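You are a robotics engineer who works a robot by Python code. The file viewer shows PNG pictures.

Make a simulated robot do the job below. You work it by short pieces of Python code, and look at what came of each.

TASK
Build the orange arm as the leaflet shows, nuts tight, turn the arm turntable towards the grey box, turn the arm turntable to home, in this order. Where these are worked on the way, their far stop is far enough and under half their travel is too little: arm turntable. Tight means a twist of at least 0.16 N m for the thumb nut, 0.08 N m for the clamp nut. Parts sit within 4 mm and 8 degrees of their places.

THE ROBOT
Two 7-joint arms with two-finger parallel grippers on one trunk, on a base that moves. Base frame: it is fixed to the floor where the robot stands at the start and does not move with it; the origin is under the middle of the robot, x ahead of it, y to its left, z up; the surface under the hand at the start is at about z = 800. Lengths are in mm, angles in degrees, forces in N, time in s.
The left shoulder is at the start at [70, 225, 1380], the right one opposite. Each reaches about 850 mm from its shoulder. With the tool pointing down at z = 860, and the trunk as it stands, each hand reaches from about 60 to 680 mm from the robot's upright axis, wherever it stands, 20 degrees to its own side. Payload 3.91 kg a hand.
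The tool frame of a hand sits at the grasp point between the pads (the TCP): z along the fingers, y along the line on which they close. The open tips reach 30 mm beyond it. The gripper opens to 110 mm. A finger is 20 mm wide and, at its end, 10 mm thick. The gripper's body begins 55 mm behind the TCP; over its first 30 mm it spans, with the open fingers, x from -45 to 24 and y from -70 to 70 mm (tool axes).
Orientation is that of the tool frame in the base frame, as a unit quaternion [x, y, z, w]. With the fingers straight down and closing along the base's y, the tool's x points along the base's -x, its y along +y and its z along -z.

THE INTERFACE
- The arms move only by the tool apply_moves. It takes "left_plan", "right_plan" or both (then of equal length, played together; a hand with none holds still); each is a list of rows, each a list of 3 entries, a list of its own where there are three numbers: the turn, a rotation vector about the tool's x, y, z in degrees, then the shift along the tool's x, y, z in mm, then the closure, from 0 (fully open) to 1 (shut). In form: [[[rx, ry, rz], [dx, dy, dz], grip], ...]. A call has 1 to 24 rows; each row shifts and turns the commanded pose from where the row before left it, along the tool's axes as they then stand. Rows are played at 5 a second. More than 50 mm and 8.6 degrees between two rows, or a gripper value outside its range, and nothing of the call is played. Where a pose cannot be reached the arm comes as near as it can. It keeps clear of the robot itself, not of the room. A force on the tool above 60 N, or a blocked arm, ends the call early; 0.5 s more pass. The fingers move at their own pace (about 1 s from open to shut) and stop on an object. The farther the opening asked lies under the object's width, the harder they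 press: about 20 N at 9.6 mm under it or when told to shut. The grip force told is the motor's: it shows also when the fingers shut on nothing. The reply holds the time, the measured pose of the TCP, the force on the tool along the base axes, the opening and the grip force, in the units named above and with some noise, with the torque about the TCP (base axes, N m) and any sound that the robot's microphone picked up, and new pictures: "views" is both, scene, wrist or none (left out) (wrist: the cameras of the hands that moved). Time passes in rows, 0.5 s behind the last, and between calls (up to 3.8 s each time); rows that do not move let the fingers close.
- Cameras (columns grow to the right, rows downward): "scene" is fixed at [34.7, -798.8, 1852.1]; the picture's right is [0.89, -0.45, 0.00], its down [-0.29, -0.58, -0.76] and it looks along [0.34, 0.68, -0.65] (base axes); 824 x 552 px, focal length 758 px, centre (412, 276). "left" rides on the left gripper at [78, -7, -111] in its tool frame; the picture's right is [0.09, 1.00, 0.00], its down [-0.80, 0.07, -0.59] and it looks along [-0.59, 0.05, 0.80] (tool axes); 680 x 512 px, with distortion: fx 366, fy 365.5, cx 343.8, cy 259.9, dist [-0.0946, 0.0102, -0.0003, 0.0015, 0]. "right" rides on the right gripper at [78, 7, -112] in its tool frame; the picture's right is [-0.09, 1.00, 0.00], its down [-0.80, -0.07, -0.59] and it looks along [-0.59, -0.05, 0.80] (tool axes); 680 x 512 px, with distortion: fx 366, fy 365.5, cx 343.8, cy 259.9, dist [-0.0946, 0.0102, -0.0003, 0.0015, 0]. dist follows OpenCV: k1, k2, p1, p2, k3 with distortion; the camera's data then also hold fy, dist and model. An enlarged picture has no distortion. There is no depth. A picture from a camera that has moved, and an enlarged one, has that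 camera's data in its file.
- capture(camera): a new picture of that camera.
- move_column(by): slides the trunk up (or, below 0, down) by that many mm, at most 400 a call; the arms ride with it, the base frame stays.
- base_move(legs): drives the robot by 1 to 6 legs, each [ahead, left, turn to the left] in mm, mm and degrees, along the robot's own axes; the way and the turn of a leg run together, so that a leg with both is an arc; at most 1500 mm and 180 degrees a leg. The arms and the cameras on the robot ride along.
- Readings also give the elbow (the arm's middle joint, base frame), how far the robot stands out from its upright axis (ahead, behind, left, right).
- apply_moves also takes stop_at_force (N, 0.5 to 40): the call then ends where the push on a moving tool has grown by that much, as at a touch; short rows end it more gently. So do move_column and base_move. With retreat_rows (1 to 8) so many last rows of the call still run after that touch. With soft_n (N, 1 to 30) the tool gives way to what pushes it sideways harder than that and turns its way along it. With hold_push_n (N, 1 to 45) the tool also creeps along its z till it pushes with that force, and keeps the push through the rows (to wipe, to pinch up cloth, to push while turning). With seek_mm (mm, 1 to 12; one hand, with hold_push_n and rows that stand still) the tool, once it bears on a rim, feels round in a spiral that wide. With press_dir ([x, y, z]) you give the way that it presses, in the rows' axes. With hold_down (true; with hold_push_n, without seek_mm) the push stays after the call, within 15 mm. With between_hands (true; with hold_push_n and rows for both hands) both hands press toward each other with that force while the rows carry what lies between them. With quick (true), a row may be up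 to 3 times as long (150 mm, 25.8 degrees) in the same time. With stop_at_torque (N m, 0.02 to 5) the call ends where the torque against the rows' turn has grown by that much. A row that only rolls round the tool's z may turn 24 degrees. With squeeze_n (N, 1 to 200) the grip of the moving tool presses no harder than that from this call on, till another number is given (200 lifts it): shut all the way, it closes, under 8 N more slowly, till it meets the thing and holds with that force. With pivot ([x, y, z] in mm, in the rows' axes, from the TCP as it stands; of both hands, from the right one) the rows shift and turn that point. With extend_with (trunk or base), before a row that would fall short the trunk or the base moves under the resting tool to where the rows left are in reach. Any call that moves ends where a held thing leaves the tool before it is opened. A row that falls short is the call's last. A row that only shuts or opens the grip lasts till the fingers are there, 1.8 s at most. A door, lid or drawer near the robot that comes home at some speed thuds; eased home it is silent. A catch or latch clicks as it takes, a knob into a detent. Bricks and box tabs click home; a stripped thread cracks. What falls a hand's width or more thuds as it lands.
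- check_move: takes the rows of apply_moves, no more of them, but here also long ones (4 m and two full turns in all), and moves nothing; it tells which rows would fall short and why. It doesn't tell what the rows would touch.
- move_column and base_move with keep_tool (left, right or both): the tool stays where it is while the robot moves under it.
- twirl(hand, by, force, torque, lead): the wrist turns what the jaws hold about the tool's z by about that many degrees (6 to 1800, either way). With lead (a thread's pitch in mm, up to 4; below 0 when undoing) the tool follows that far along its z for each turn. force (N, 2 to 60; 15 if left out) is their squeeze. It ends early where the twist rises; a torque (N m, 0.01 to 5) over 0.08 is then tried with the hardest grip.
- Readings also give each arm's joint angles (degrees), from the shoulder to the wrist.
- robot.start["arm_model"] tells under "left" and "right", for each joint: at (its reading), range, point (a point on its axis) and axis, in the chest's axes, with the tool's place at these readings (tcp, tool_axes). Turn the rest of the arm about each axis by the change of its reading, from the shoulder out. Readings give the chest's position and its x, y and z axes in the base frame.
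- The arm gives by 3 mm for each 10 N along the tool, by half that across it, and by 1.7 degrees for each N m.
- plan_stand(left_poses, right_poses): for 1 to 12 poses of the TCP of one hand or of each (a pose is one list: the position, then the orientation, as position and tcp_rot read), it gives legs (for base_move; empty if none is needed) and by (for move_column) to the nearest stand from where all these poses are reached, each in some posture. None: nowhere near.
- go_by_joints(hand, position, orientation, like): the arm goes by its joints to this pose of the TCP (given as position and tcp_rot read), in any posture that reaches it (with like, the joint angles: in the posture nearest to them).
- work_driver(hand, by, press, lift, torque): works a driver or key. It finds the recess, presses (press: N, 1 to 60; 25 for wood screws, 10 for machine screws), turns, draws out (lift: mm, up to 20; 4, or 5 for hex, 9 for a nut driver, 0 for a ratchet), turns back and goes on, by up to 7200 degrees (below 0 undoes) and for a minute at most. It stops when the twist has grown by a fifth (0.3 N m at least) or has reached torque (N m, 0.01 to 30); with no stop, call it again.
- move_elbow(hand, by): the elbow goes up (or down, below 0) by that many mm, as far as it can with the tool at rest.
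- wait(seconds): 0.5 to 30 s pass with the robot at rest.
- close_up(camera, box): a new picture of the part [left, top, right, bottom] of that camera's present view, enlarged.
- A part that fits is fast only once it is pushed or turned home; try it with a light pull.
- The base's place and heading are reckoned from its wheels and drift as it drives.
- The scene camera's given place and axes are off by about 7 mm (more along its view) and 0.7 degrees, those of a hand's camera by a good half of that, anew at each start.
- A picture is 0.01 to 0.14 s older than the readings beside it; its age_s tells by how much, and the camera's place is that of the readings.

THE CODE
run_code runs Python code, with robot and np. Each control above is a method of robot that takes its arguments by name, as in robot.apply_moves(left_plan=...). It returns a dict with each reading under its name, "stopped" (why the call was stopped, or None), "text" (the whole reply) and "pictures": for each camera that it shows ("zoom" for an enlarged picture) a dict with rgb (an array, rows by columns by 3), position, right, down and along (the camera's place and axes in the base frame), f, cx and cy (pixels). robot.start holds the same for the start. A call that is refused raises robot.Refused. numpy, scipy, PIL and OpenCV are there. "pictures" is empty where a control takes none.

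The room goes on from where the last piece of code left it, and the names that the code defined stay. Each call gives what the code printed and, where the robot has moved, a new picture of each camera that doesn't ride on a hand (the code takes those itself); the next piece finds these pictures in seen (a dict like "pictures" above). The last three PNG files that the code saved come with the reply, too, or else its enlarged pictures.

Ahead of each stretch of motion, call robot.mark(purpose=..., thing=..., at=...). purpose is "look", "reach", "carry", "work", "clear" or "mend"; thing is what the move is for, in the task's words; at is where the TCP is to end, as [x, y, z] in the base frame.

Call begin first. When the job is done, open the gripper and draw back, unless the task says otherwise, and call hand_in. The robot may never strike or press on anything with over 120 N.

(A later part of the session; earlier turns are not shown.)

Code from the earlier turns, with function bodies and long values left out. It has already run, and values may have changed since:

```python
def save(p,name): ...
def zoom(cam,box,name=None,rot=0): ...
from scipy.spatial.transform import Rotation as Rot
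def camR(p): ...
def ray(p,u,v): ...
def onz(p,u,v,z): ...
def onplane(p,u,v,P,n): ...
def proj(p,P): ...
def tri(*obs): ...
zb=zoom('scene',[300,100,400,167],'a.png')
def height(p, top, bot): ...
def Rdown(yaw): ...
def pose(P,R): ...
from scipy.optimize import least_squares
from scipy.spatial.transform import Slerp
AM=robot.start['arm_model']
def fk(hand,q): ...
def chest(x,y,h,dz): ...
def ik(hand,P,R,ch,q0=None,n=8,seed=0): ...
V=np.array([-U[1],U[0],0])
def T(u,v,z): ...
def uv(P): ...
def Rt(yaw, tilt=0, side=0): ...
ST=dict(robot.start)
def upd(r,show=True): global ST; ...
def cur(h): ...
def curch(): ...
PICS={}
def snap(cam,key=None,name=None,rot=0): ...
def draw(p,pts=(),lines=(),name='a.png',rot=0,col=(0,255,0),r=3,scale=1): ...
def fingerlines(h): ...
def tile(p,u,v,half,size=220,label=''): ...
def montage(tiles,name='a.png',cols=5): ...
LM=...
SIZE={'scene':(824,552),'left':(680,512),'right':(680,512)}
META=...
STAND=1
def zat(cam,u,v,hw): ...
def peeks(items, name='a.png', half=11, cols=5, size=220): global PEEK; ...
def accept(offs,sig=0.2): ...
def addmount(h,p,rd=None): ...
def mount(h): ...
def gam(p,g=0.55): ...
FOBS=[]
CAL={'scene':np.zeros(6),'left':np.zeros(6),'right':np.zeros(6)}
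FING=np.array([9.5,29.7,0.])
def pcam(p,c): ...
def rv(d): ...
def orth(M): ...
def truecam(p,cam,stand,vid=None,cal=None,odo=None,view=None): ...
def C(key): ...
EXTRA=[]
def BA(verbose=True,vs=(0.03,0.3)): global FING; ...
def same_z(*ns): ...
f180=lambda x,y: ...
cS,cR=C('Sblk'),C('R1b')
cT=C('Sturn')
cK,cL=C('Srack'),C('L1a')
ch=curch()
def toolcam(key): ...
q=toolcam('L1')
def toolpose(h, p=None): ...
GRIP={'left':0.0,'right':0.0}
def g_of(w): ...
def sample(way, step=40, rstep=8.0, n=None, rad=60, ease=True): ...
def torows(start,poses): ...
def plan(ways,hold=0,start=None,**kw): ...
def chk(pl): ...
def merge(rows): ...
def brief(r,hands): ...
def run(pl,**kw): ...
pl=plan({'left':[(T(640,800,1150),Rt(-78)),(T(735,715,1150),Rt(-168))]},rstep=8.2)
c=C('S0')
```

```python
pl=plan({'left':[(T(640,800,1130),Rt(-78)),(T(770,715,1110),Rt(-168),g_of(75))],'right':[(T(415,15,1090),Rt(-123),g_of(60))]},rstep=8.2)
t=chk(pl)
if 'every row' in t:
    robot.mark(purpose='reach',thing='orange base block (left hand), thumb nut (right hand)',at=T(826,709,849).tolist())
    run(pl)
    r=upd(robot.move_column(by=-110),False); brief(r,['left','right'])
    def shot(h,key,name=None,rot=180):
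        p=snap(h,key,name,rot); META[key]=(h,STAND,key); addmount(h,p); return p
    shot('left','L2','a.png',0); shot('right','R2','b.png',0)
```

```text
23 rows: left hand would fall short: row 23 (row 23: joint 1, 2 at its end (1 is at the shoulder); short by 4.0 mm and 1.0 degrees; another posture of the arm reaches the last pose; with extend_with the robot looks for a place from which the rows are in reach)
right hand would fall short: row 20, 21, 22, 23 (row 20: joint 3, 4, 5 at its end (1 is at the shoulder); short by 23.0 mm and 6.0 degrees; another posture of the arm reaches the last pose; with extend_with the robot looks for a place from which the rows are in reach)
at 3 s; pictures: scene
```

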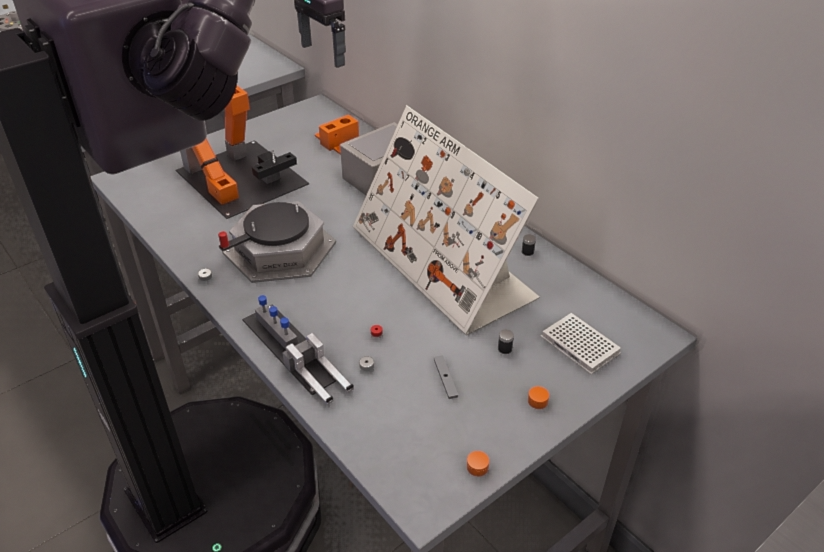

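```python
def iknear(h,P,R,ch,q0,w=0.02):
    c,Cm=ch; Pl=Cm.T@(np.asarray(P,float)-c); Rl=Cm.T@R.as_matrix()
    rg=np.array(AM[h]['range']); lo,hi=rg[:,0]+1,rg[:,1]-1; q0=np.array(q0,float); mid=(lo+hi)/2; hw=(hi-lo)/2
    def res(q,k=1):
        p,r,_=fk(h,q); return np.r_[p-Pl,200*Rot.from_matrix(r@Rl.T).as_rotvec(),k*w*(q-q0),k*0.5*((q-mid)/hw)**9]
    q=least_squares(res,np.clip(q0,lo+.1,hi-.1),bounds=(lo,hi),max_nfev=80).x
    return np.linalg.norm(res(q)[:6]),q,fk(h,q)[2]@Cm.T+c
def jpath(h,q1,ch=None,n=9):
    ch=ch or curch(); q0=np.array(ST[h+'_joint angles'])
    for s in np.linspace(0,1,n):
        p,r,pts=fk(h,q0+s*(np.array(q1)-q0)); print('   tcp',uv(ch[1]@p+ch[0]).round(),'tilt',round(np.degrees(np.arccos(-r[2,2]))),'elbow',uv(ch[1]@pts[3]+ch[0]).round())
ch=curch(); lo_=(ch[0]+[0,0,-110],ch[1])
for j3 in(-60,-90,-120):
    e,q,pts=iknear('left',T(826,709,849),Rt(-168),lo_,[65,25,j3,25,-60,0,-70]); print(round(e,1),q.round(),uv(pts[3]).round())
e,qL,pts=iknear('left',T(770,715,1110),Rt(-168),ch,[85,30,-100,50,-65,0,-70]); print(round(e,1),qL.round(),uv(pts[3]).round()); jpath('left',qL)
for yaw in(-123,-78,57):
  for P,c_ in[(T(415,15,1090),ch),(T(410,15,831),lo_),(T(526,420,915),lo_),(T(418,420,915),lo_)]:
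    e,q,pts=iknear('right',P,Rt(yaw),c_,[70,50,-100,110,-65,0,(125-(yaw-12)+180)%360-180]); print(yaw,round(e,1),q.round(),uv(pts[3]).round())
```

```text
0.1 [  67.   15.  -15.    6.  -50.  -63. -141.] [ 517.  678. 1174.]
1.8 [  78.   10. -146.   15.  -51.   49.  -60.] [ 529.  643. 1191.]
1.8 [  78.   10. -146.   15.  -51.   49.  -60.] [ 529.  643. 1191.]
0.0 [  99.   37. -111.   58.  -81.   14.  -69.] [ 490.  771. 1412.]
code25:12: RuntimeWarning: invalid value encountered in arccos
  p,r,pts=fk(h,q0+s*(np.array(q1)-q0)); print('   tcp',uv(ch[1]@p+ch[0]).round(),'tilt',round(np.degrees(np.arccos(-r[2,2]))),'elbow',uv(ch[1]@pts[3]+ch[0]).round())
Traceback (most recent call last):
  File "code25", line 16, in <module>
    e,qL,pts=iknear('left',T(770,715,1110),Rt(-168),ch,[85,30,-100,50,-65,0,-70]); print(round(e,1),qL.round(),uv(pts[3]).round()); jpath('left',qL)
                                                                                                                                    ~~~~~^^^^^^^^^^^
  File "code25", line 12, in jpath
    p,r,pts=fk(h,q0+s*(np.array(q1)-q0)); print('   tcp',uv(ch[1]@p+ch[0]).round(),'tilt',round(np.degrees(np.arccos(-r[2,2]))),'elbow',uv(ch[1]@pts[3]+ch[0]).round())
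                                                                                          ~~~~~^^^^^^^^^^^^^^^^^^^^^^^^^^^^^^^^
ValueError: cannot convert float NaN to integer
at 3 s; pictures: none, as the robot has not moved
```

```python
def jpath(h,q1,ch=None,n=9):
    ch=ch or curch(); q0=np.array(ST[h+'_joint angles'])
    for s in np.linspace(0,1,n):
        p,r,pts=fk(h,q0+s*(np.array(q1)-q0)); print('   tcp',uv(ch[1]@p+ch[0]).round(),'tilt',round(np.degrees(np.arccos(np.clip(-r[2,2],-1,1)))),'elbow',uv(ch[1]@pts[3]+ch[0]).round())
lo_=(ch[0]+[0,0,-200],ch[1])
for j3 in(-60,-90,-120):
    e,q,pts=iknear('left',T(826,709,849),Rt(-168),lo_,[65,25,j3,25,-60,0,-70]); print(round(e,1),q.round(),uv(pts[3]).round())
e,qL,pts=iknear('left',T(800,709,1140),Rt(-168),ch,[85,30,-120,50,-65,20,-70]); print(round(e,1),qL.round(),uv(pts[3]).round()); jpath('left',qL)
for yaw in(-123,57):
  for P,c_ in[(T(415,15,1130),ch),(T(410,15,831),lo_),(T(526,420,915),ch),(T(418,420,915),ch)]:
    e,q,pts=iknear('right',P,Rt(yaw),c_,[70,50,-100,110,-65,0,(125-(yaw-12)+180)%360-180]); print(yaw,round(e,1),q.round(),uv(pts[3]).round())
```

```text
0.1 [  88.   13. -130.   19.  -72.   37.  -78.] [ 536.  657. 1156.]
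0.1 [  88.   14. -130.   20.  -72.   37.  -77.] [ 536.  659. 1157.]
0.1 [  89.   14. -131.   21.  -71.   37.  -76.] [ 536.  662. 1160.]
0.0 [ 105.   27. -125.   48.  -78.   29.  -70.] [ 510.  726. 1440.]
   tcp [ 528.  875. 1111.] tilt 0 elbow [ 252.  896. 1455.]
   tcp [ 531.  862. 1067.] tilt 10 elbow [ 252.  904. 1403.]
   tcp [ 547.  829. 1026.] tilt 19 elbow [ 274.  903. 1357.]
   tcp [574. 783. 996.] tilt 26 elbow [ 312.  892. 1323.]
   tcp [606. 738. 982.] tilt 29 elbow [ 361.  871. 1308.]
   tcp [645. 704. 984.] tilt 28 elbow [ 412.  843. 1314.]
   tcp [ 690.  688. 1007.] tilt 23 elbow [ 459.  809. 1341.]
   tcp [ 743.  692. 1055.] tilt 13 elbow [ 493.  769. 1384.]
   tcp [ 800.  709. 1140.] tilt 0 elbow [ 510.  726. 1440.]
-123 4.1 [ 59. 108. -60. 143. -83.   7. -98.] [ 176. -135. 1427.]
-123 0.0 [  71.  103.  -95.  137.  -70.  -14. -104.] [ 191. -142. 1193.]
-123 0.0 [  67.    5. -103.   86.  -73.  -21.  -56.] [ 514.  145. 1259.]
-123 0.0 [  64.    4. -108.  101.  -76.  -30.  -38.] [ 505.  152. 1240.]
57 4.2 [ 59. 108. -60. 143. -83.   7.  82.] [ 176. -135. 1427.]
57 0.0 [ 71. 103. -95. 137. -70. -14.  76.] [ 191. -142. 1193.]
57 0.0 [  67.    5. -103.   86.  -73.  -21.  124.] [ 514.  145. 1259.]
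57 0.0 [  63.    4. -108.  101.  -76.  -30.  142.] [ 505.  152. 1239.]
at 3 s; pictures: none, as the robot has not moved
```

```python
def short(t): 
    import re
    return ' | '.join(re.sub(r'\(1 is at the shoulder\)|; with extend_with.*','',x) for x in t.split('\n'))
def ck(pl):
    n=len(next(iter(pl.values())))
    if n>24: pl={k:merge(v) for k,v in pl.items()}
    t=robot.check_move(**pl)['text']; print(n,short(t)); return 'every row' in t
for via in [(640,800,1130),(640,850,1050),(620,900,1020),(560,760,1060),(600,950,980)]:
    print(via,end=' '); ck(plan({'left':[(T(*via),Rt(-78)),(T(826,709,1049),Rt(-168))]},rstep=8.2))
for tgt in [(415,15,1030),(440,15,1060),(460,15,1090)]:
    print(tgt,end=' '); ck(plan({'right':[(T(*tgt),Rt(-123))]},rstep=8.2))
for z_ in (1140,1180):
  for j3 in(-40,-70):
    e,q,pts=iknear('left',T(760,715,z_),Rt(-168),ch,[75,40,j3,50,-70,-20,-100],w=0.05); print(round(e,1),q.round(),uv(pts[3]).round()); jpath('left',q,n=6)
```

```text
(640, 800, 1130) 23 left hand would fall short: row 19, 20, 21, 22, 23 (row 19: joint 1, 2 at its end ; short by 8.0 mm and 3.0 degrees; another posture of the arm reaches the last pose
(640, 850, 1050) 23 left hand would fall short: row 19, 20, 21, 22, 23 (row 19: joint 1, 2 at its end ; short by 22.0 mm and 8.0 degrees; another posture of the arm reaches the last pose
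(620, 900, 1020) 23 left hand would fall short: row 19, 20, 21, 22, 23 (row 19: joint 1, 2 at its end ; short by 23.0 mm and 7.0 degrees; another posture of the arm reaches the last pose
(560, 760, 1060) 23 left hand would fall short: row 20, 21, 22, 23 (row 20: joint 1, 2 at its end ; short by 23.0 mm and 7.0 degrees; another posture of the arm reaches the last pose
(600, 950, 980) 23 every row is in reach
(415, 15, 1030) 18 every row is in reach
(440, 15, 1060) 18 every row is in reach
(460, 15, 1090) 18 right hand would fall short: row 16, 17, 18 (row 16: joint 3, 5 at its end ; short by 6.0 mm and 1.0 degrees; another posture of the arm reaches the last pose
0.2 [ 104.   40. -112.   63.  -83.   15.  -67.] [ 480.  780. 1430.]
   tcp [ 528.  875. 1111.] tilt 0 elbow [ 252.  896. 1455.]
   tcp [ 542.  853. 1062.] tilt 11 elbow [ 257.  905. 1387.]
   tcp [ 581.  797. 1026.] tilt 20 elbow [ 303.  896. 1337.]
   tcp [ 635.  739. 1023.] tilt 22 elbow [ 372.  870. 1326.]
   tcp [ 695.  708. 1057.] tilt 15 elbow [ 439.  830. 1360.]
   tcp [ 760.  715. 1140.] tilt 0 elbow [ 480.  780. 1430.]
0.1 [ 104.   40. -112.   63.  -83.   15.  -67.] [ 480.  780. 1430.]
   tcp [ 528.  875. 1111.] tilt 0 elbow [ 252.  896. 1455.]
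   tcp [ 542.  853. 1062.] tilt 11 elbow [ 257.  905. 1387.]
   tcp [ 581.  797. 1026.] tilt 20 elbow [ 303.  896. 1337.]
   tcp [ 635.  739. 1023.] tilt 22 elbow [ 372.  870. 1326.]
   tcp [ 695.  708. 1057.] tilt 15 elbow [ 439.  830. 1360.]
   tcp [ 760.  715. 1140.] tilt 0 elbow [ 480.  780. 1430.]
0.2 [ 112.   38. -120.   64.  -83.   23.  -66.] [ 476.  773. 1463.]
   tcp [ 528.  875. 1111.] tilt 0 elbow [ 252.  896. 1455.]
   tcp [ 541.  844. 1061.] tilt 13 elbow [ 258.  905. 1385.]
   tcp [ 583.  780. 1031.] tilt 23 elbow [ 308.  895. 1337.]
   tcp [ 637.  719. 1036.] tilt 25 elbow [ 381.  867. 1334.]
   tcp [ 697.  694. 1080.] tilt 17 elbow [ 446.  825. 1380.]
   tcp [ 760.  715. 1180.] tilt 0 elbow [ 476.  773. 1463.]
0.1 [ 112.   38. -120.   64.  -83.   23.  -66.] [ 476.  773. 1463.]
   tcp [ 528.  875. 1111.] tilt 0 elbow [ 252.  896. 1455.]
   tcp [ 541.  844. 1061.] tilt 13 elbow [ 258.  905. 1385.]
   tcp [ 583.  780. 1031.] tilt 23 elbow [ 308.  895. 1337.]
   tcp [ 637.  719. 1036.] tilt 25 elbow [ 381.  867. 1334.]
   tcp [ 697.  694. 1080.] tilt 17 elbow [ 446.  825. 1380.]
   tcp [ 760.  715. 1180.] tilt 0 elbow [ 476.  773. 1463.]
at 3 s; pictures: scene
```

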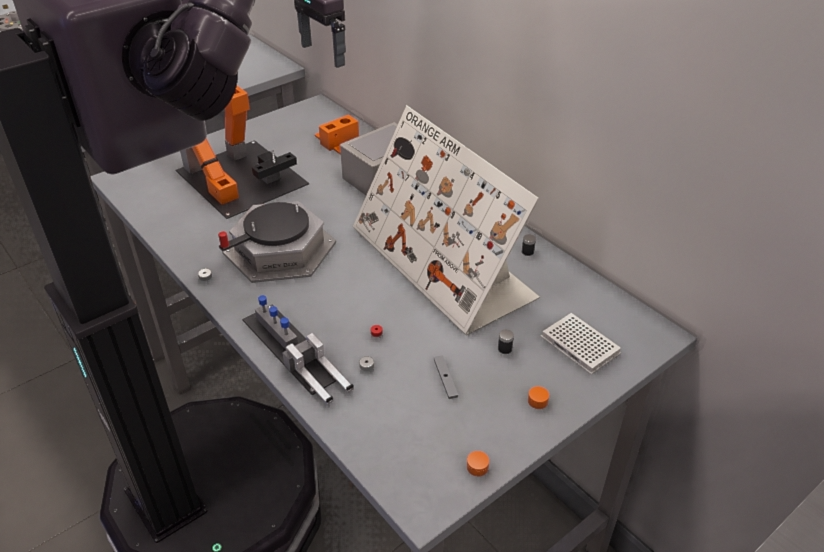

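```python
for via in [(600,950,980),(620,930,1000),(630,950,1020),(600,920,990)]:
  for dz in(150,180):
    print(via,dz,end=' '); ck(plan({'left':[(T(*via),Rt(-78)),(T(800,715,930+dz),Rt(-168)),(T(826,709,849+dz),Rt(-168))]},rstep=8.2))
for dz in(150,180):
    ck(plan({'right':[(T(420,15,890+dz),Rt(-123)),(T(410,15,830+dz),Rt(-123))]},rstep=8.2))
```

```text
(600, 950, 980) 150 26 every row is in reach
(600, 950, 980) 180 26 every row is in reach
(620, 930, 1000) 150 26 left hand would fall short: row 19, 20, 21, 22, 23, 24 (row 19: joint 1, 2 at its end ; short by 15.0 mm and 4.0 degrees; another posture of the arm reaches the last pose
(620, 930, 1000) 180 26 left hand would fall short: row 20, 21, 22, 23, 24 (row 20: joint 1, 2 at its end ; short by 22.0 mm and 6.0 degrees; another posture of the arm reaches the last pose
(630, 950, 1020) 150 26 left hand would fall short: row 19, 20, 21, 22, 23, 24 (row 19: joint 1, 2 at its end ; short by 14.0 mm and 4.0 degrees; another posture of the arm reaches the last pose
(630, 950, 1020) 180 26 left hand would fall short: row 20, 21, 22, 23, 24 (row 20: joint 1, 2 at its end ; short by 22.0 mm and 6.0 degrees; another posture of the arm reaches the last pose
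(600, 920, 990) 150 26 every row is in reach
(600, 920, 990) 180 26 every row is in reach
19 every row is in reach
19 right hand would fall short: row 15, 16, 17 (row 15: joint 3, 4, 5 at its end ; short by 7.0 mm and 2.0 degrees; another posture of the arm reaches the last pose
at 3 s; pictures: scene
```

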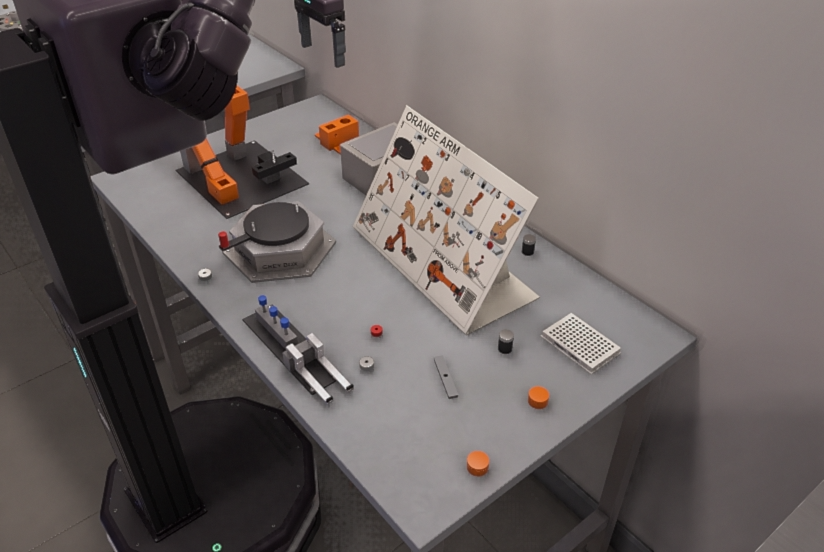

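```python
cL=C('L1a')
for xy in [(297,103),(443,123),(283,5),(58,320),(320,345),(46,480)]: print(uv(onz(cL,*f180(*xy),995)),uv(onz(cL,*f180(*xy),975)))
def shot(h,key,name=None,rot=0):
    p=snap(h,key,name,rot); META[key]=(h,STAND,key); addmount(h,p); return p
pl=plan({'left':[(T(612,950,975),Rt(-78),g_of(72)),(T(805,715,1090),Rt(-168))],'right':[(T(420,15,1045),Rt(-123),g_of(55))]},rstep=8.2,n=24)
if ck(pl):
    robot.mark(purpose='reach',thing='orange base block (left hand), thumb nut (right hand)',at=T(826,709,849).tolist())
    run(pl)
    shot('left','L2','a.png'); shot('right','R2','b.png')
```

```text
[567.87 797.43 995.  ] [578.18 790.89 975.  ]
[564.38 746.01 995.  ] [574.36 734.83 975.  ]
[611.42 798.11 995.  ] [625.65 791.63 975.  ]
[489.11 877.61 995.  ] [492.3 878.3 975. ]
[489.05 799.62 995.  ] [492.23 793.28 975.  ]
[450.45 876.98 995.  ] [450.15 877.62 975.  ]
24 left hand would fall short: row 21, 22, 23, 24 (row 21: joint 1, 2 at its end ; short by 10.0 mm and 3.0 degrees; another posture of the arm reaches the last pose
at 3 s; pictures: scene
```

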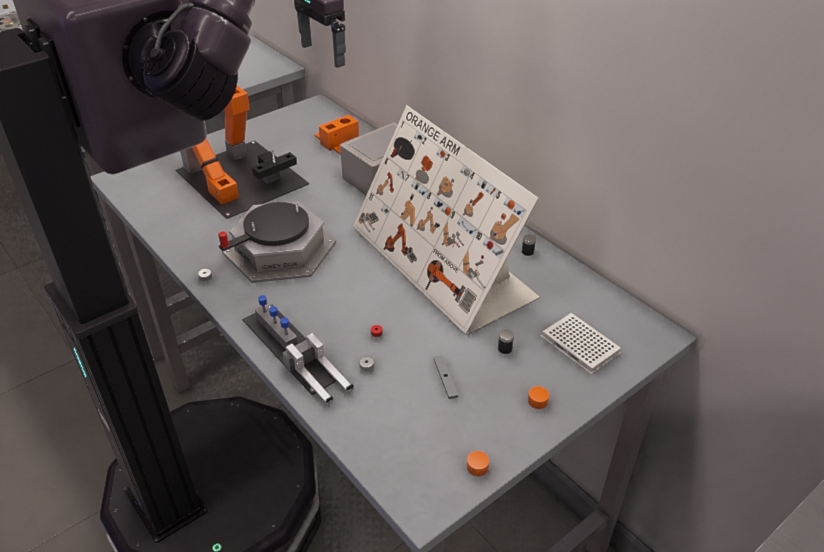

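```python
for via in [(600,950,940),(600,920,950),(610,930,930),(580,950,950),(620,900,940),(600,950,965)]:
  for n in (23,24):
    print(via,end=' '); ck(plan({'left':[(T(*via),Rt(-78),g_of(72)),(T(805,715,1080),Rt(-168))]},rstep=8.2,n=n))
```

```text
(600, 950, 940) 23 left hand would fall short: row 12, 19, 20, 21, 22, 23 (row 12: joint 1 at its end ; short by 11.0 mm and 5.0 degrees; another posture of the arm reaches the last pose
(600, 950, 940) 24 left hand would fall short: row 12, 13, 20, 21, 22, 23, 24 (row 12: joint 1 at its end ; short by 3.0 mm and 1.0 degrees; another posture of the arm reaches the last pose
(600, 920, 950) 23 left hand would fall short: row 20, 21, 22, 23 (row 20: joint 1, 2 at its end ; short by 20.0 mm and 5.0 degrees; another posture of the arm reaches the last pose
(600, 920, 950) 24 left hand would fall short: row 21, 22, 23, 24 (row 21: joint 1, 2 at its end ; short by 27.0 mm and 7.0 degrees; another posture of the arm reaches the last pose
(610, 930, 930) 23 left hand would fall short: row 11, 12, 19, 20, 21, 22, 23 (row 11: joint 1 at its end ; short by 7.0 mm and 3.0 degrees; another posture of the arm reaches the last pose
(610, 930, 930) 24 left hand would fall short: row 12, 13, 20, 21, 22, 23, 24 (row 12: joint 1 at its end ; short by 14.0 mm and 8.0 degrees; another posture of the arm reaches the last pose
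(580, 950, 950) 23 left hand would fall short: row 20, 21, 22, 23 (row 20: joint 1, 2 at its end ; short by 11.0 mm and 3.0 degrees; another posture of the arm reaches the last pose
(580, 950, 950) 24 left hand would fall short: row 21, 22, 23, 24 (row 21: joint 1, 2 at its end ; short by 12.0 mm and 3.0 degrees; another posture of the arm reaches the last pose
(620, 900, 940) 23 left hand would fall short: row 12, 19, 20, 21, 22, 23 (row 12: joint 1 at its end ; short by 9.0 mm and 4.0 degrees; another posture of the arm reaches the last pose
(620, 900, 940) 24 left hand would fall short: row 13, 20, 21, 22, 23, 24 (row 13: joint 1 at its end ; short by 18.0 mm and 8.0 degrees; another posture of the arm reaches the last pose
(600, 950, 965) 23 left hand would fall short: row 20, 21, 22, 23 (row 20: joint 1, 2 at its end ; short by 15.0 mm and 4.0 degrees; another posture of the arm reaches the last pose
(600, 950, 965) 24 left hand would fall short: row 21, 22, 23, 24 (row 21: joint 1, 2 at its end ; short by 21.0 mm and 5.0 degrees; another posture of the arm reaches the last pose
at 3 s; pictures: scene
```

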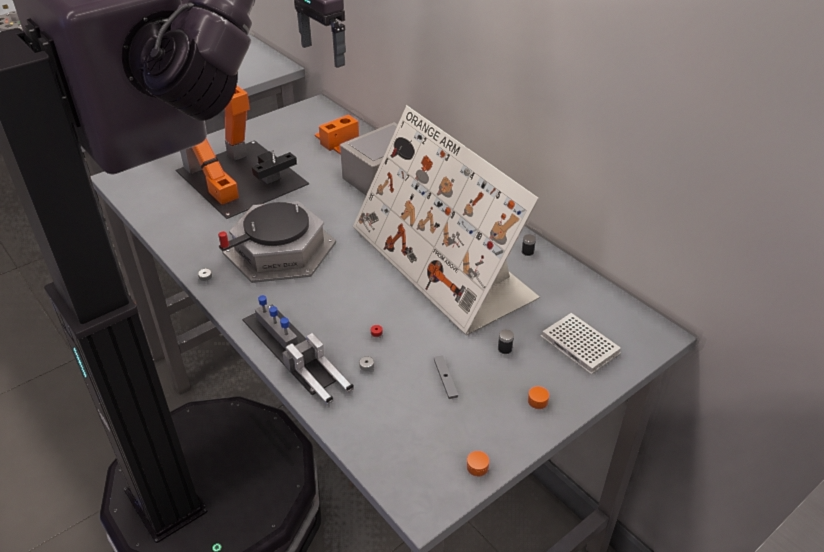

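```python
for s_,l_ in [((345,52),(425,60)),((305,22),(283,5))]:
    X,e=tri((cK,*s_),(cL,*f180(*l_))); print(uv(X),e)
q0=np.array(ST['left_joint angles'])
for tgt in [(620,830,1110),(650,800,1130),(680,800,1150),(700,800,1110),(720,780,1170)]:
  for yaw in(-100,-168):
    e,q,pts=iknear('left',T(*tgt),Rt(yaw),ch,[110,55,-115,80,-80,10,yaw+100],w=0.03)
    zs=[]; tl=[]
    for s in np.linspace(0,1,21):
        p,r,_=fk('left',q0+s*(q-q0)); zs.append(uv(ch[1]@p+ch[0])); tl.append(np.degrees(np.arccos(np.clip(-r[2,2],-1,1))))
    zs=np.array(zs); print(tgt,yaw,round(e,1),q.round(),'low',zs[zs[:,2].argmin()].round(),'tilt',round(max(tl)))
```

```text
[600.42 743.25 995.53] [9.0, 9.0]
[610.67 798.65 997.16] [0.6, 0.6]
(620, 830, 1110) -100 0.0 [ 114.   73. -121.   92.  -82.    7.   -4.] low [ 557.  827. 1061.] tilt 11
(620, 830, 1110) -168 0.0 [ 114.   73. -121.   92.  -82.    7.  -72.] low [ 557.  827. 1061.] tilt 11
(650, 800, 1130) -100 0.0 [ 115.   66. -121.   90.  -82.   10.    0.] low [ 565.  807. 1058.] tilt 14
(650, 800, 1130) -168 0.0 [ 115.   66. -121.   90.  -82.   10.  -68.] low [ 565.  807. 1058.] tilt 14
(680, 800, 1150) -100 0.0 [ 116.   59. -122.   82.  -82.   14.   -2.] low [ 578.  799. 1053.] tilt 17
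(680, 800, 1150) -168 0.0 [ 116.   59. -122.   82.  -82.   14.  -70.] low [ 578.  799. 1053.] tilt 17
(700, 800, 1110) -100 0.0 [ 108.   56. -120.   75.  -78.   13.   -3.] low [ 591.  793. 1029.] tilt 17
(700, 800, 1110) -168 0.0 [ 108.   56. -120.   75.  -78.   13.  -71.] low [ 591.  793. 1029.] tilt 17
(720, 780, 1170) -100 0.0 [ 115.   50. -123.   72.  -83.   19.   -3.] low [ 593.  780. 1041.] tilt 21
(720, 780, 1170) -168 0.0 [ 115.   50. -123.   72.  -83.   19.  -71.] low [ 593.  780. 1041.] tilt 21
at 3 s; pictures: none, as the robot has not moved
```

```python
tg=T(628,850,1112); Rg=Rt(-150)
e,q,pts=iknear('left',tg,Rg,ch,[110,65,-115,85,-80,10,-50],w=0.03); print(e,q.round()); jpath('left',q,n=6)
robot.mark(purpose='reach',thing='orange base block',at=T(826,709,849).tolist())
try:
    r=upd(robot.go_by_joints(hand='left',position=tg.tolist(),orientation=Rg.as_quat().tolist(),like=q.tolist()),False); brief(r,['left'])
    shot('left','L2','a.png')
    pl=plan({'left':[(T(805,712,1075),Rt(-168),g_of(72))],'right':[(T(420,15,1045),Rt(-123),g_of(55))]},rstep=8.2); ck(pl)
    ck(plan({'left':[(T(805,712,1075),Rt(-168),g_of(72)),(T(826,709,999),)]}))
except robot.Refused as e: print('refused',e)
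```

```text
0.006030591505157276 [ 114.   72. -121.   87.  -82.    8.  -58.]
   tcp [ 528.  875. 1111.] tilt 0 elbow [ 252.  896. 1455.]
   tcp [ 525.  875. 1087.] tilt 5 elbow [ 240.  903. 1416.]
   tcp [ 540.  854. 1065.] tilt 10 elbow [ 254.  905. 1384.]
   tcp [ 567.  833. 1058.] tilt 11 elbow [ 285.  902. 1369.]
   tcp [ 599.  827. 1073.] tilt 8 elbow [ 320.  895. 1380.]
   tcp [ 628.  850. 1112.] tilt 0 elbow [ 346.  885. 1414.]
t=8.1 stopped=None
 left: uv=[ 627.8  851.2 1111.9] F=[0.2, 0.1, -0.6] M=[0.01, 0.01, 0.02] w=109.9 gf=0.1 q=[112.1, 73.7, -118.3, 89.6, -82.7, 6.0, -56.7] elbow=[ 342.  889. 1412.] 
 chest [ 177.  386. 1383.] 
18 every row is in reach
9 every row is in reach
at 8 s; pictures: scene, a.png
```

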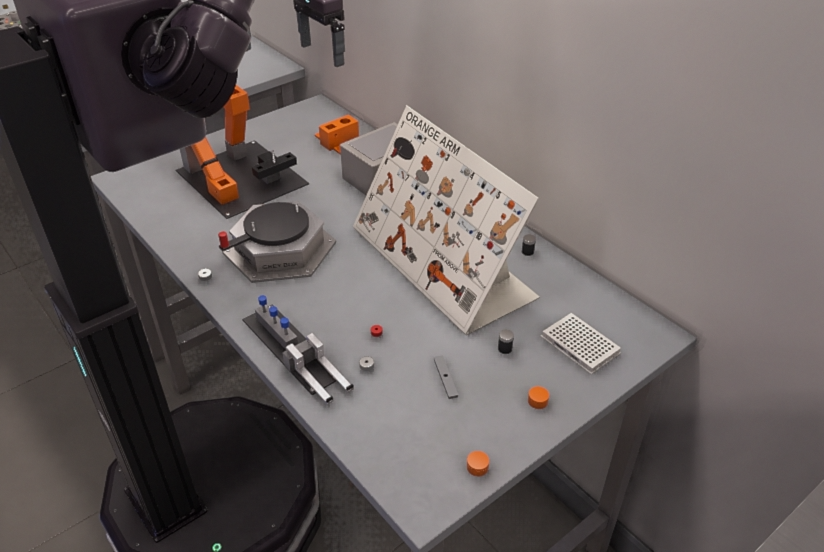

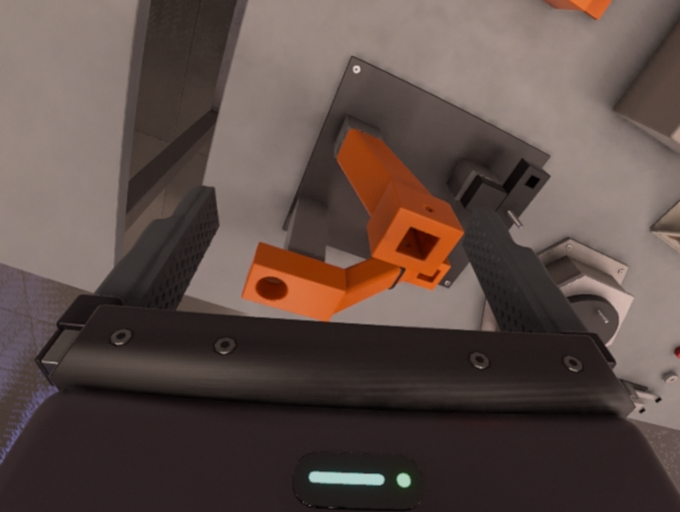

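```python
def zshot(h,key,vid,box,name=None,rot=0):
    PICS[key]=zoom(h,box,name,rot); META[key]=(h,STAND if h!='scene' else 0,vid); return PICS[key]
def autopeek(views,names=None,name='a.png',half=9,**kw):
    it=[]
    for cam,vid in views:
        c=C(vid); W,H=SIZE[cam]
        for n in (names or LM):
            d=LM[n]-c['position']
            if d@c['along']<0.55*np.linalg.norm(d): continue
            u,v=proj(c,LM[n])
            if 4<u<W-4 and 4<v<(H-4 if cam=='scene' else 400): it.append((cam,vid,n,u,v))
    peeks(it,name,half=half,**kw); print([(i,x[1],x[2]) for i,x in enumerate(it)])
autopeek([('left','L2')],['rk1','rk2','h4','h5','st2','hst','nut2','red'],cols=4)
zshot('left','L2a','L2',[320,110,480,300],'b.png'); zshot('left','L2b','L2',[230,190,460,330],'c.png');
```

```text
[(0, 'L2', 'rk1'), (1, 'L2', 'rk2'), (2, 'L2', 'h4'), (3, 'L2', 'h5'), (4, 'L2', 'st2'), (5, 'L2', 'hst'), (6, 'L2', 'nut2')]
at 8 s; pictures: a.png, b.png, c.png
```

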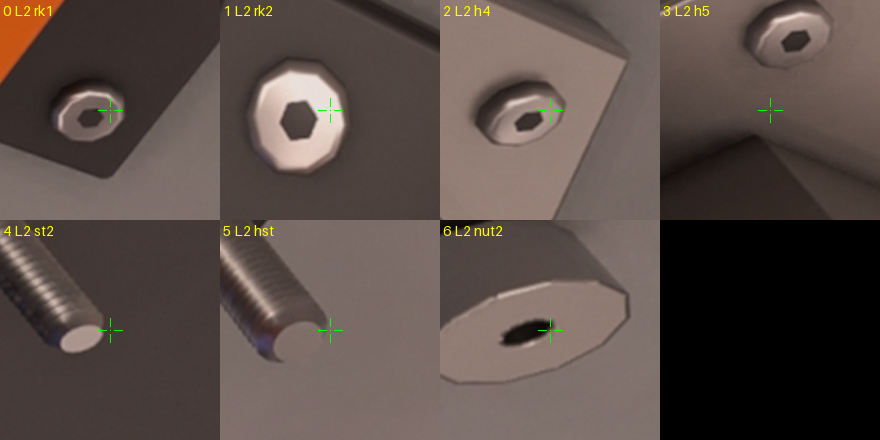

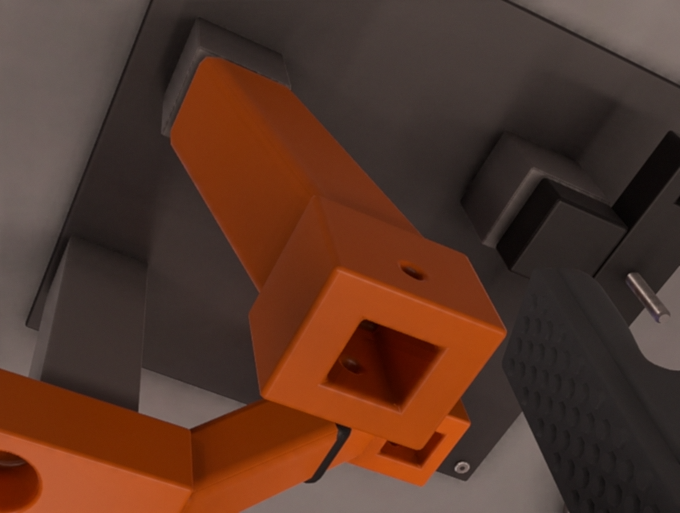

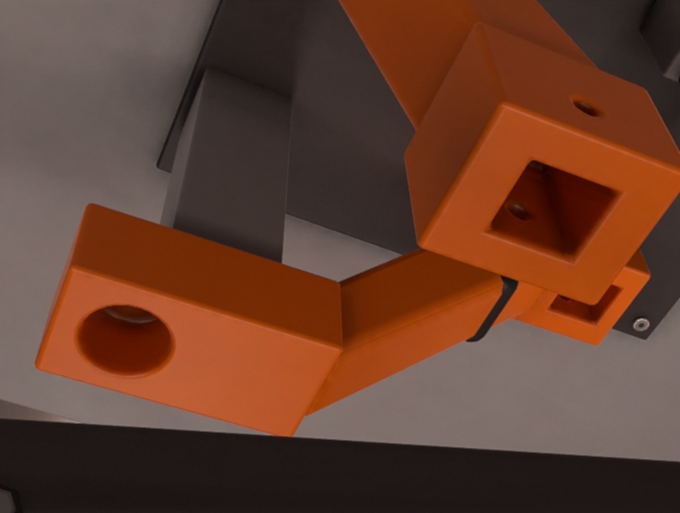

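```python
accept([(-20,8),(-31,10),(-22,11),(26,-69),(-29,8),(-33,12),(-23,2)])
EXTRA[0]=same_z('h1','h2','h3','h4','h5','h6')
robot.mark(purpose='reach',thing='orange base block (left hand), thumb nut (right hand)',at=T(826,709,849).tolist())
run(pl)
shot('left','L3','a.png'); shot('right','R3','b.png')
sd=BA()
autopeek([('left','L3'),('right','R3')],name='c.png',cols=6,size=180)
```

```text
t=13.6 stopped=None
 left: uv=[ 804.7  709.9 1075.2] F=[0.4, -1.1, -0.2] M=[0.01, 0.0, -0.02] w=71.9 gf=0.1 q=[97.3, 27.1, -122.7, 45.7, -72.7, 24.9, -69.2] elbow=[ 516.  729. 1400.]
 right: uv=[ 417.    13.7 1045.2] F=[-0.7, -0.7, 0.6] M=[-0.02, -0.01, 0.0] w=55.2 gf=0.1 q=[95.6, 105.8, -112.5, 137.2, -78.9, -13.7, -105.1] elbow=[ 175. -135. 1364.] 
 chest [ 175.  382. 1379.] ["left joints allow a turn about the tool's z of: [120.0, -250.0]", "right joints allow a turn about the tool's z of: [270.0, -60.0]"]
cost 33.6 n 120
scene [ 0.12  0.25  0.31 -2.57 -0.15  4.35] sd [0.09 0.1  0.12 3.09 2.64 3.81]
left [ 0.05  0.03 -0.16 -0.34 -1.79  0.09] sd [0.07 0.06 0.07 0.25 0.4  0.78]
right [ 0.28  0.38  0.17 -4.   -0.63  1.45] sd [0.1  0.09 0.07 0.33 0.43 0.9 ]
fing [ 9.65 29.63  0.61] odo {0: array([-2.69,  3.79, -0.18])}
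[(0, 'L3', 'rk1'), (1, 'L3', 'rk2'), (2, 'L3', 'h1'), (3, 'L3', 'h2'), (4, 'L3', 'h3'), (5, 'L3', 'h4'), (6, 'L3', 'st2'), (7, 'L3', 'pr1'), (8, 'L3', 'h6'), (9, 'L3', 'h5'), (10, 'L3', 'bh1'), (11, 'L3', 'bh2'), (12, 'L3', 'hst'), (13, 'R3', 'nut2'), (14, 'R3', 'red'), (15, 'R3', 'bar')]
at 14 s; pictures: scene, a.png, b.png, c.png
```

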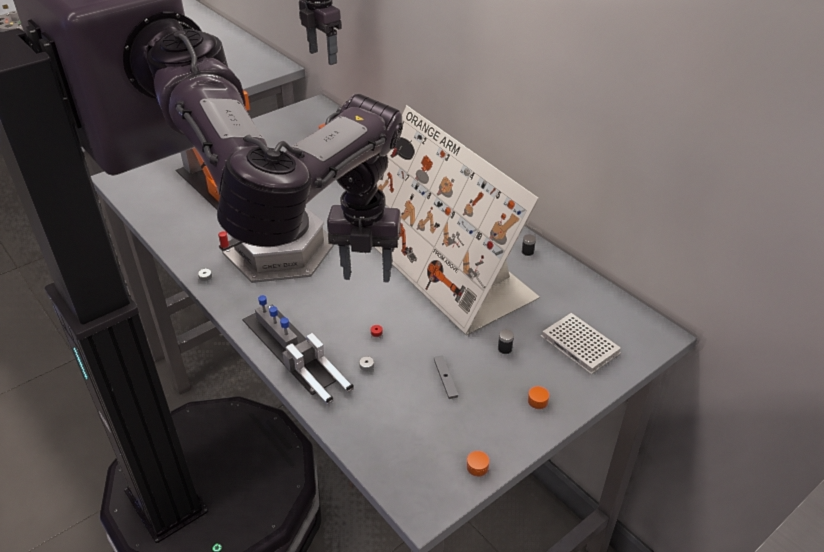

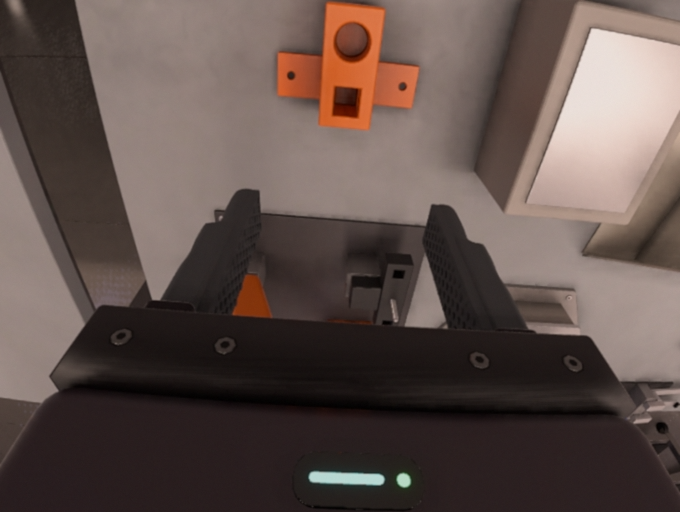

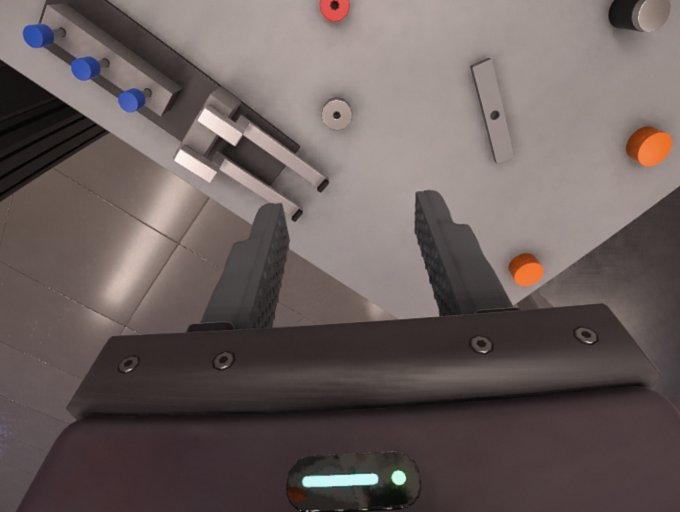

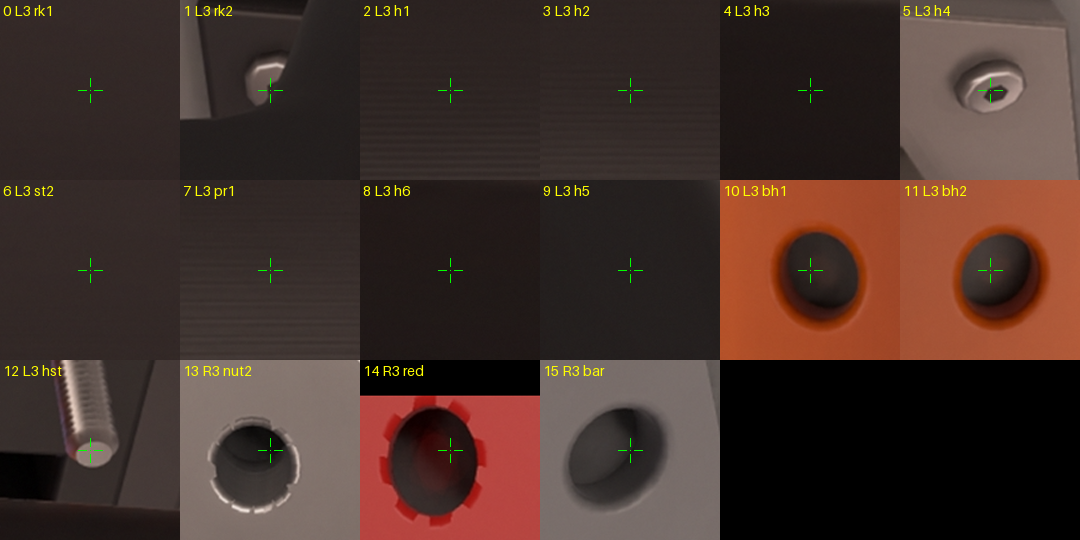

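```python
accept([None]*5+[(5,4)]+[None]*4+[(9,6),(11,8),(3,3),(-16,15),(-16,11),(-13,8)])
zshot('right','R3a','R3',[10,0,200,140],'a.png'); zshot('right','R3b','R3',[160,80,360,230],'b.png')
zshot('left','L3a','L3',[260,0,440,135]); zshot('right','R3c','R3',[440,40,560,175]); zshot('right','R3d','R3',[560,0,680,180]); zshot('right','R3e','R3',[480,230,580,305]); zshot('left','L3b','L3',[320,235,440,325])
def fingz(h,tag):
    q=toolcam(tag); w=ST[h+'_width']; out=[]
    for sy in(-1,1):
        u,v=proj(q,[0,sy*w/2,29.7]); k=f'f{h[0]}{tag}{sy}'; PICS[k]=zat(h,u,v,50); META[k]=(h,STAND,tag)
        out.append(draw(gam(toolcam(k),.6),pts=[[sx*FING[0],sy*(w/2+FING[2]),FING[1]] for sx in(1,-1)],name=None,r=5))
    return out
montage(fingz('left','L3')+fingz('right','R3'),'c.png',2)
```

```text
at 14 s; pictures: a.png, b.png, c.png
```

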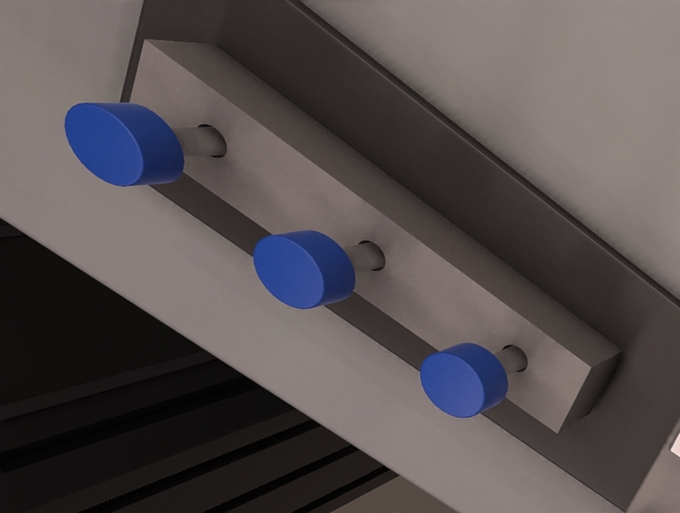

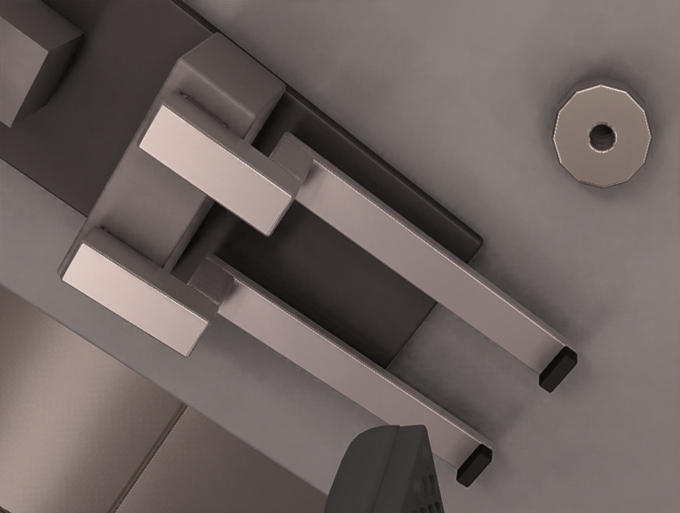

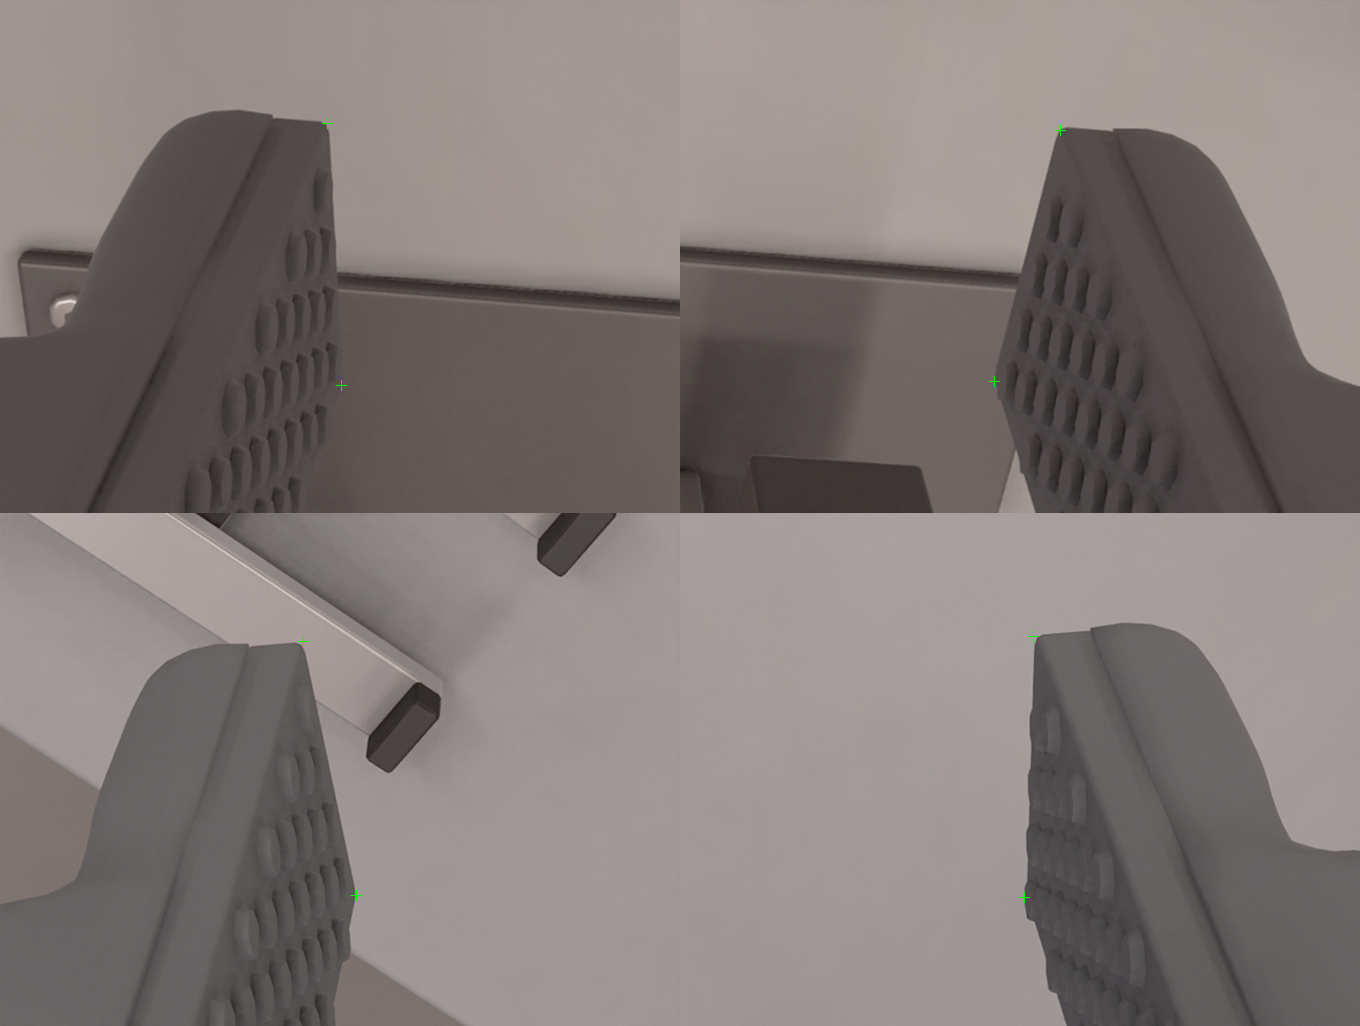

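```python
for k,h,sy,w,n_,f_ in [('flL3-1','left',-1,72,(327,123),(340,384)),('flL31','left',1,72,(381,128),(316,382)),('frR3-1','right',-1,55.1,(302,130),(355,383)),('frR31','right',1,55.1,(356,124),(346,385))]:
    FOBS.append((h,k,1,sy,w,*n_)); FOBS.append((h,k,-1,sy,w,*f_))
EXTRA.append(lambda lm:0.0)
sd=BA()
print(uv(LM['nut2']),uv(LM['bh1']),uv(LM['bh2']))
robot.mark(purpose='reach',thing='orange base block (left hand), thumb nut (right hand)',at=T(826,709,849).tolist())
r=upd(robot.move_column(by=-150),False); brief(r,['left','right'])
shot('left','L4','a.png'); shot('right','R4','b.png')
autopeek([('left','L4'),('right','R4')],['bh1','bh2','nut2','red','bar'],name='c.png',half=14)
```

```text
cost 40.7 n 151
scene [ 0.1   0.29  0.37 -4.8  -1.19  4.58] sd [0.08 0.1  0.09 2.61 2.31 2.64]
left [-0.01 -0.03 -0.11 -0.17 -1.86 -0.23] sd [0.06 0.04 0.04 0.17 0.35 0.68]
right [ 0.34  0.33  0.23 -3.89 -0.46  1.12] sd [0.08 0.06 0.04 0.22 0.37 0.75]
fing [ 9.67 29.65  0.75] odo {0: array([-3.22,  4.12, -0.17])}
[407.77  14.96 814.08] [818.7  764.11 805.36] [818.02 655.88 805.38]
t=15.9 stopped=None
 left: uv=[804.3 709.9 925.5] F=[-0.4, -0.3, 0.0] M=[-0.02, 0.01, -0.02] w=71.9 gf=0.0 q=[97.2, 26.9, -123.1, 45.6, -72.3, 25.2, -68.9] elbow=[ 516.  728. 1252.]
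 right: uv=[416.5  13.4 896.3] F=[-0.4, 1.0, -0.1] M=[-0.01, 0.03, 0.03] w=55.2 gf=0.2 q=[95.0, 105.8, -112.4, 137.1, -78.4, -13.8, -105.3] elbow=[ 179. -137. 1218.] 
 chest [ 175.  382. 1231.] 
[(0, 'L4', 'bh1'), (1, 'L4', 'bh2'), (2, 'R4', 'nut2'), (3, 'R4', 'bar')]
at 16 s; pictures: scene, a.png, b.png, c.png
```

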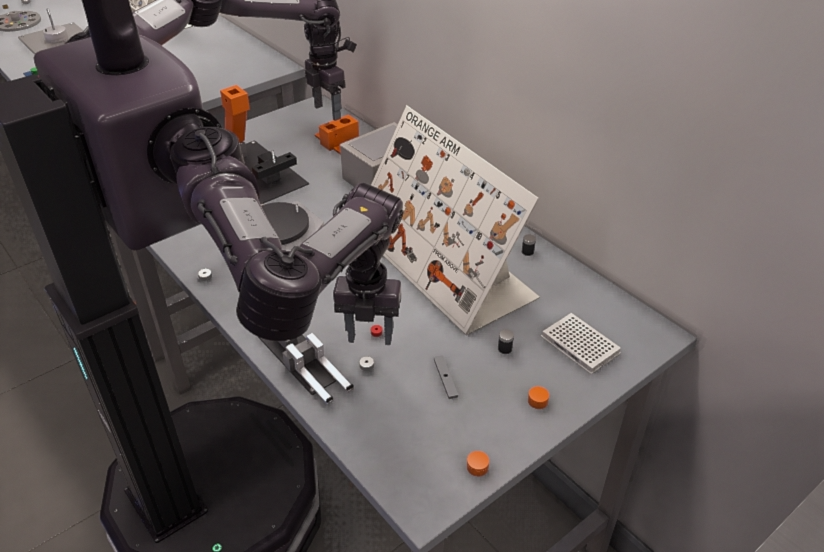

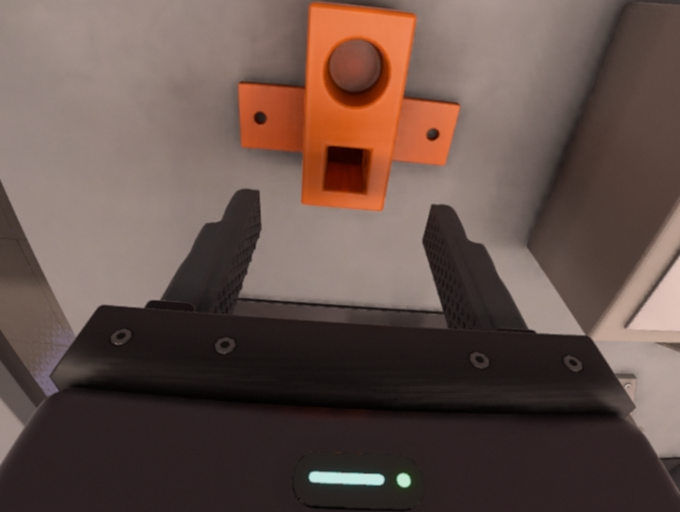

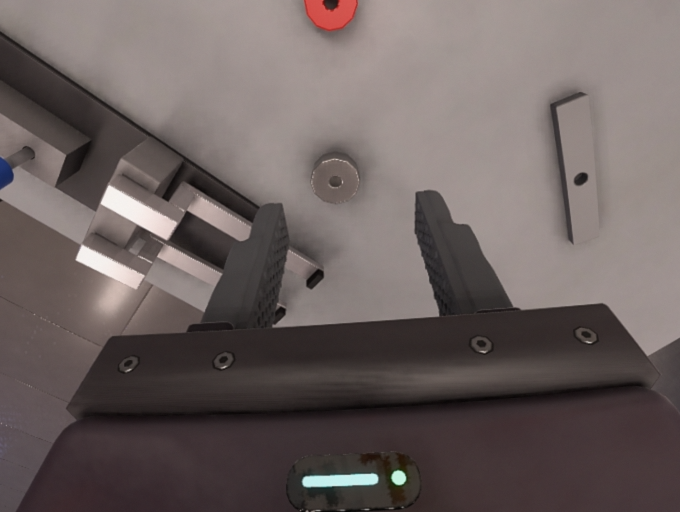

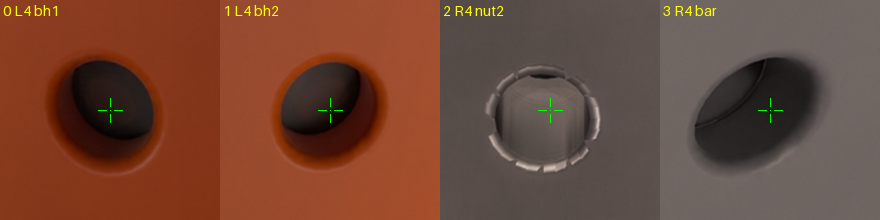

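```python
accept([(-4,2),(-1,1),(-7,8),(-10,7)])
sd=BA()
for n in('nut2','bh1','bh2','st1','st2','nut1','red','bar'): print(n,uv(LM[n]),sd[n])
zshot('left','L4a','L4',[220,0,480,215],'a.png'); zshot('right','R4a','R4',[295,145,375,210],'b.png'); zshot('right','R4b','R4',[60,120,340,330],'c.png');
```

```text
cost 41.8 n 159
scene [ 0.09  0.3   0.39 -5.18 -1.58  4.2 ] sd [0.08 0.09 0.09 2.56 2.28 2.57]
left [-0.03 -0.05 -0.1   0.   -1.82 -0.43] sd [0.06 0.04 0.04 0.17 0.35 0.64]
right [ 0.3   0.3   0.23 -3.77 -0.49  0.56] sd [0.07 0.05 0.04 0.21 0.36 0.7 ]
fing [ 9.69 29.67  0.83] odo {0: array([-3.47,  4.18, -0.17])}
nut2 [407.48  15.04 814.51] [0.31 0.33 0.88]
bh1 [818.67 764.09 805.88] [0.26 0.25 0.81]
bh2 [818.01 655.83 805.89] [0.25 0.26 0.81]
st1 [416.24 421.67 895.51] [0.35 0.42 0.77]
st2 [524.35 421.18 895.5 ] [0.29 0.37 0.76]
nut1 [295.16 435.03 814.51] [0.58 1.08 0.89]
red [473.6   71.85 814.21] [0.29 0.31 0.92]
bar [502.56 -98.53 807.48] [0.34 0.45 0.91]
at 16 s; pictures: a.png, b.png, c.png
```

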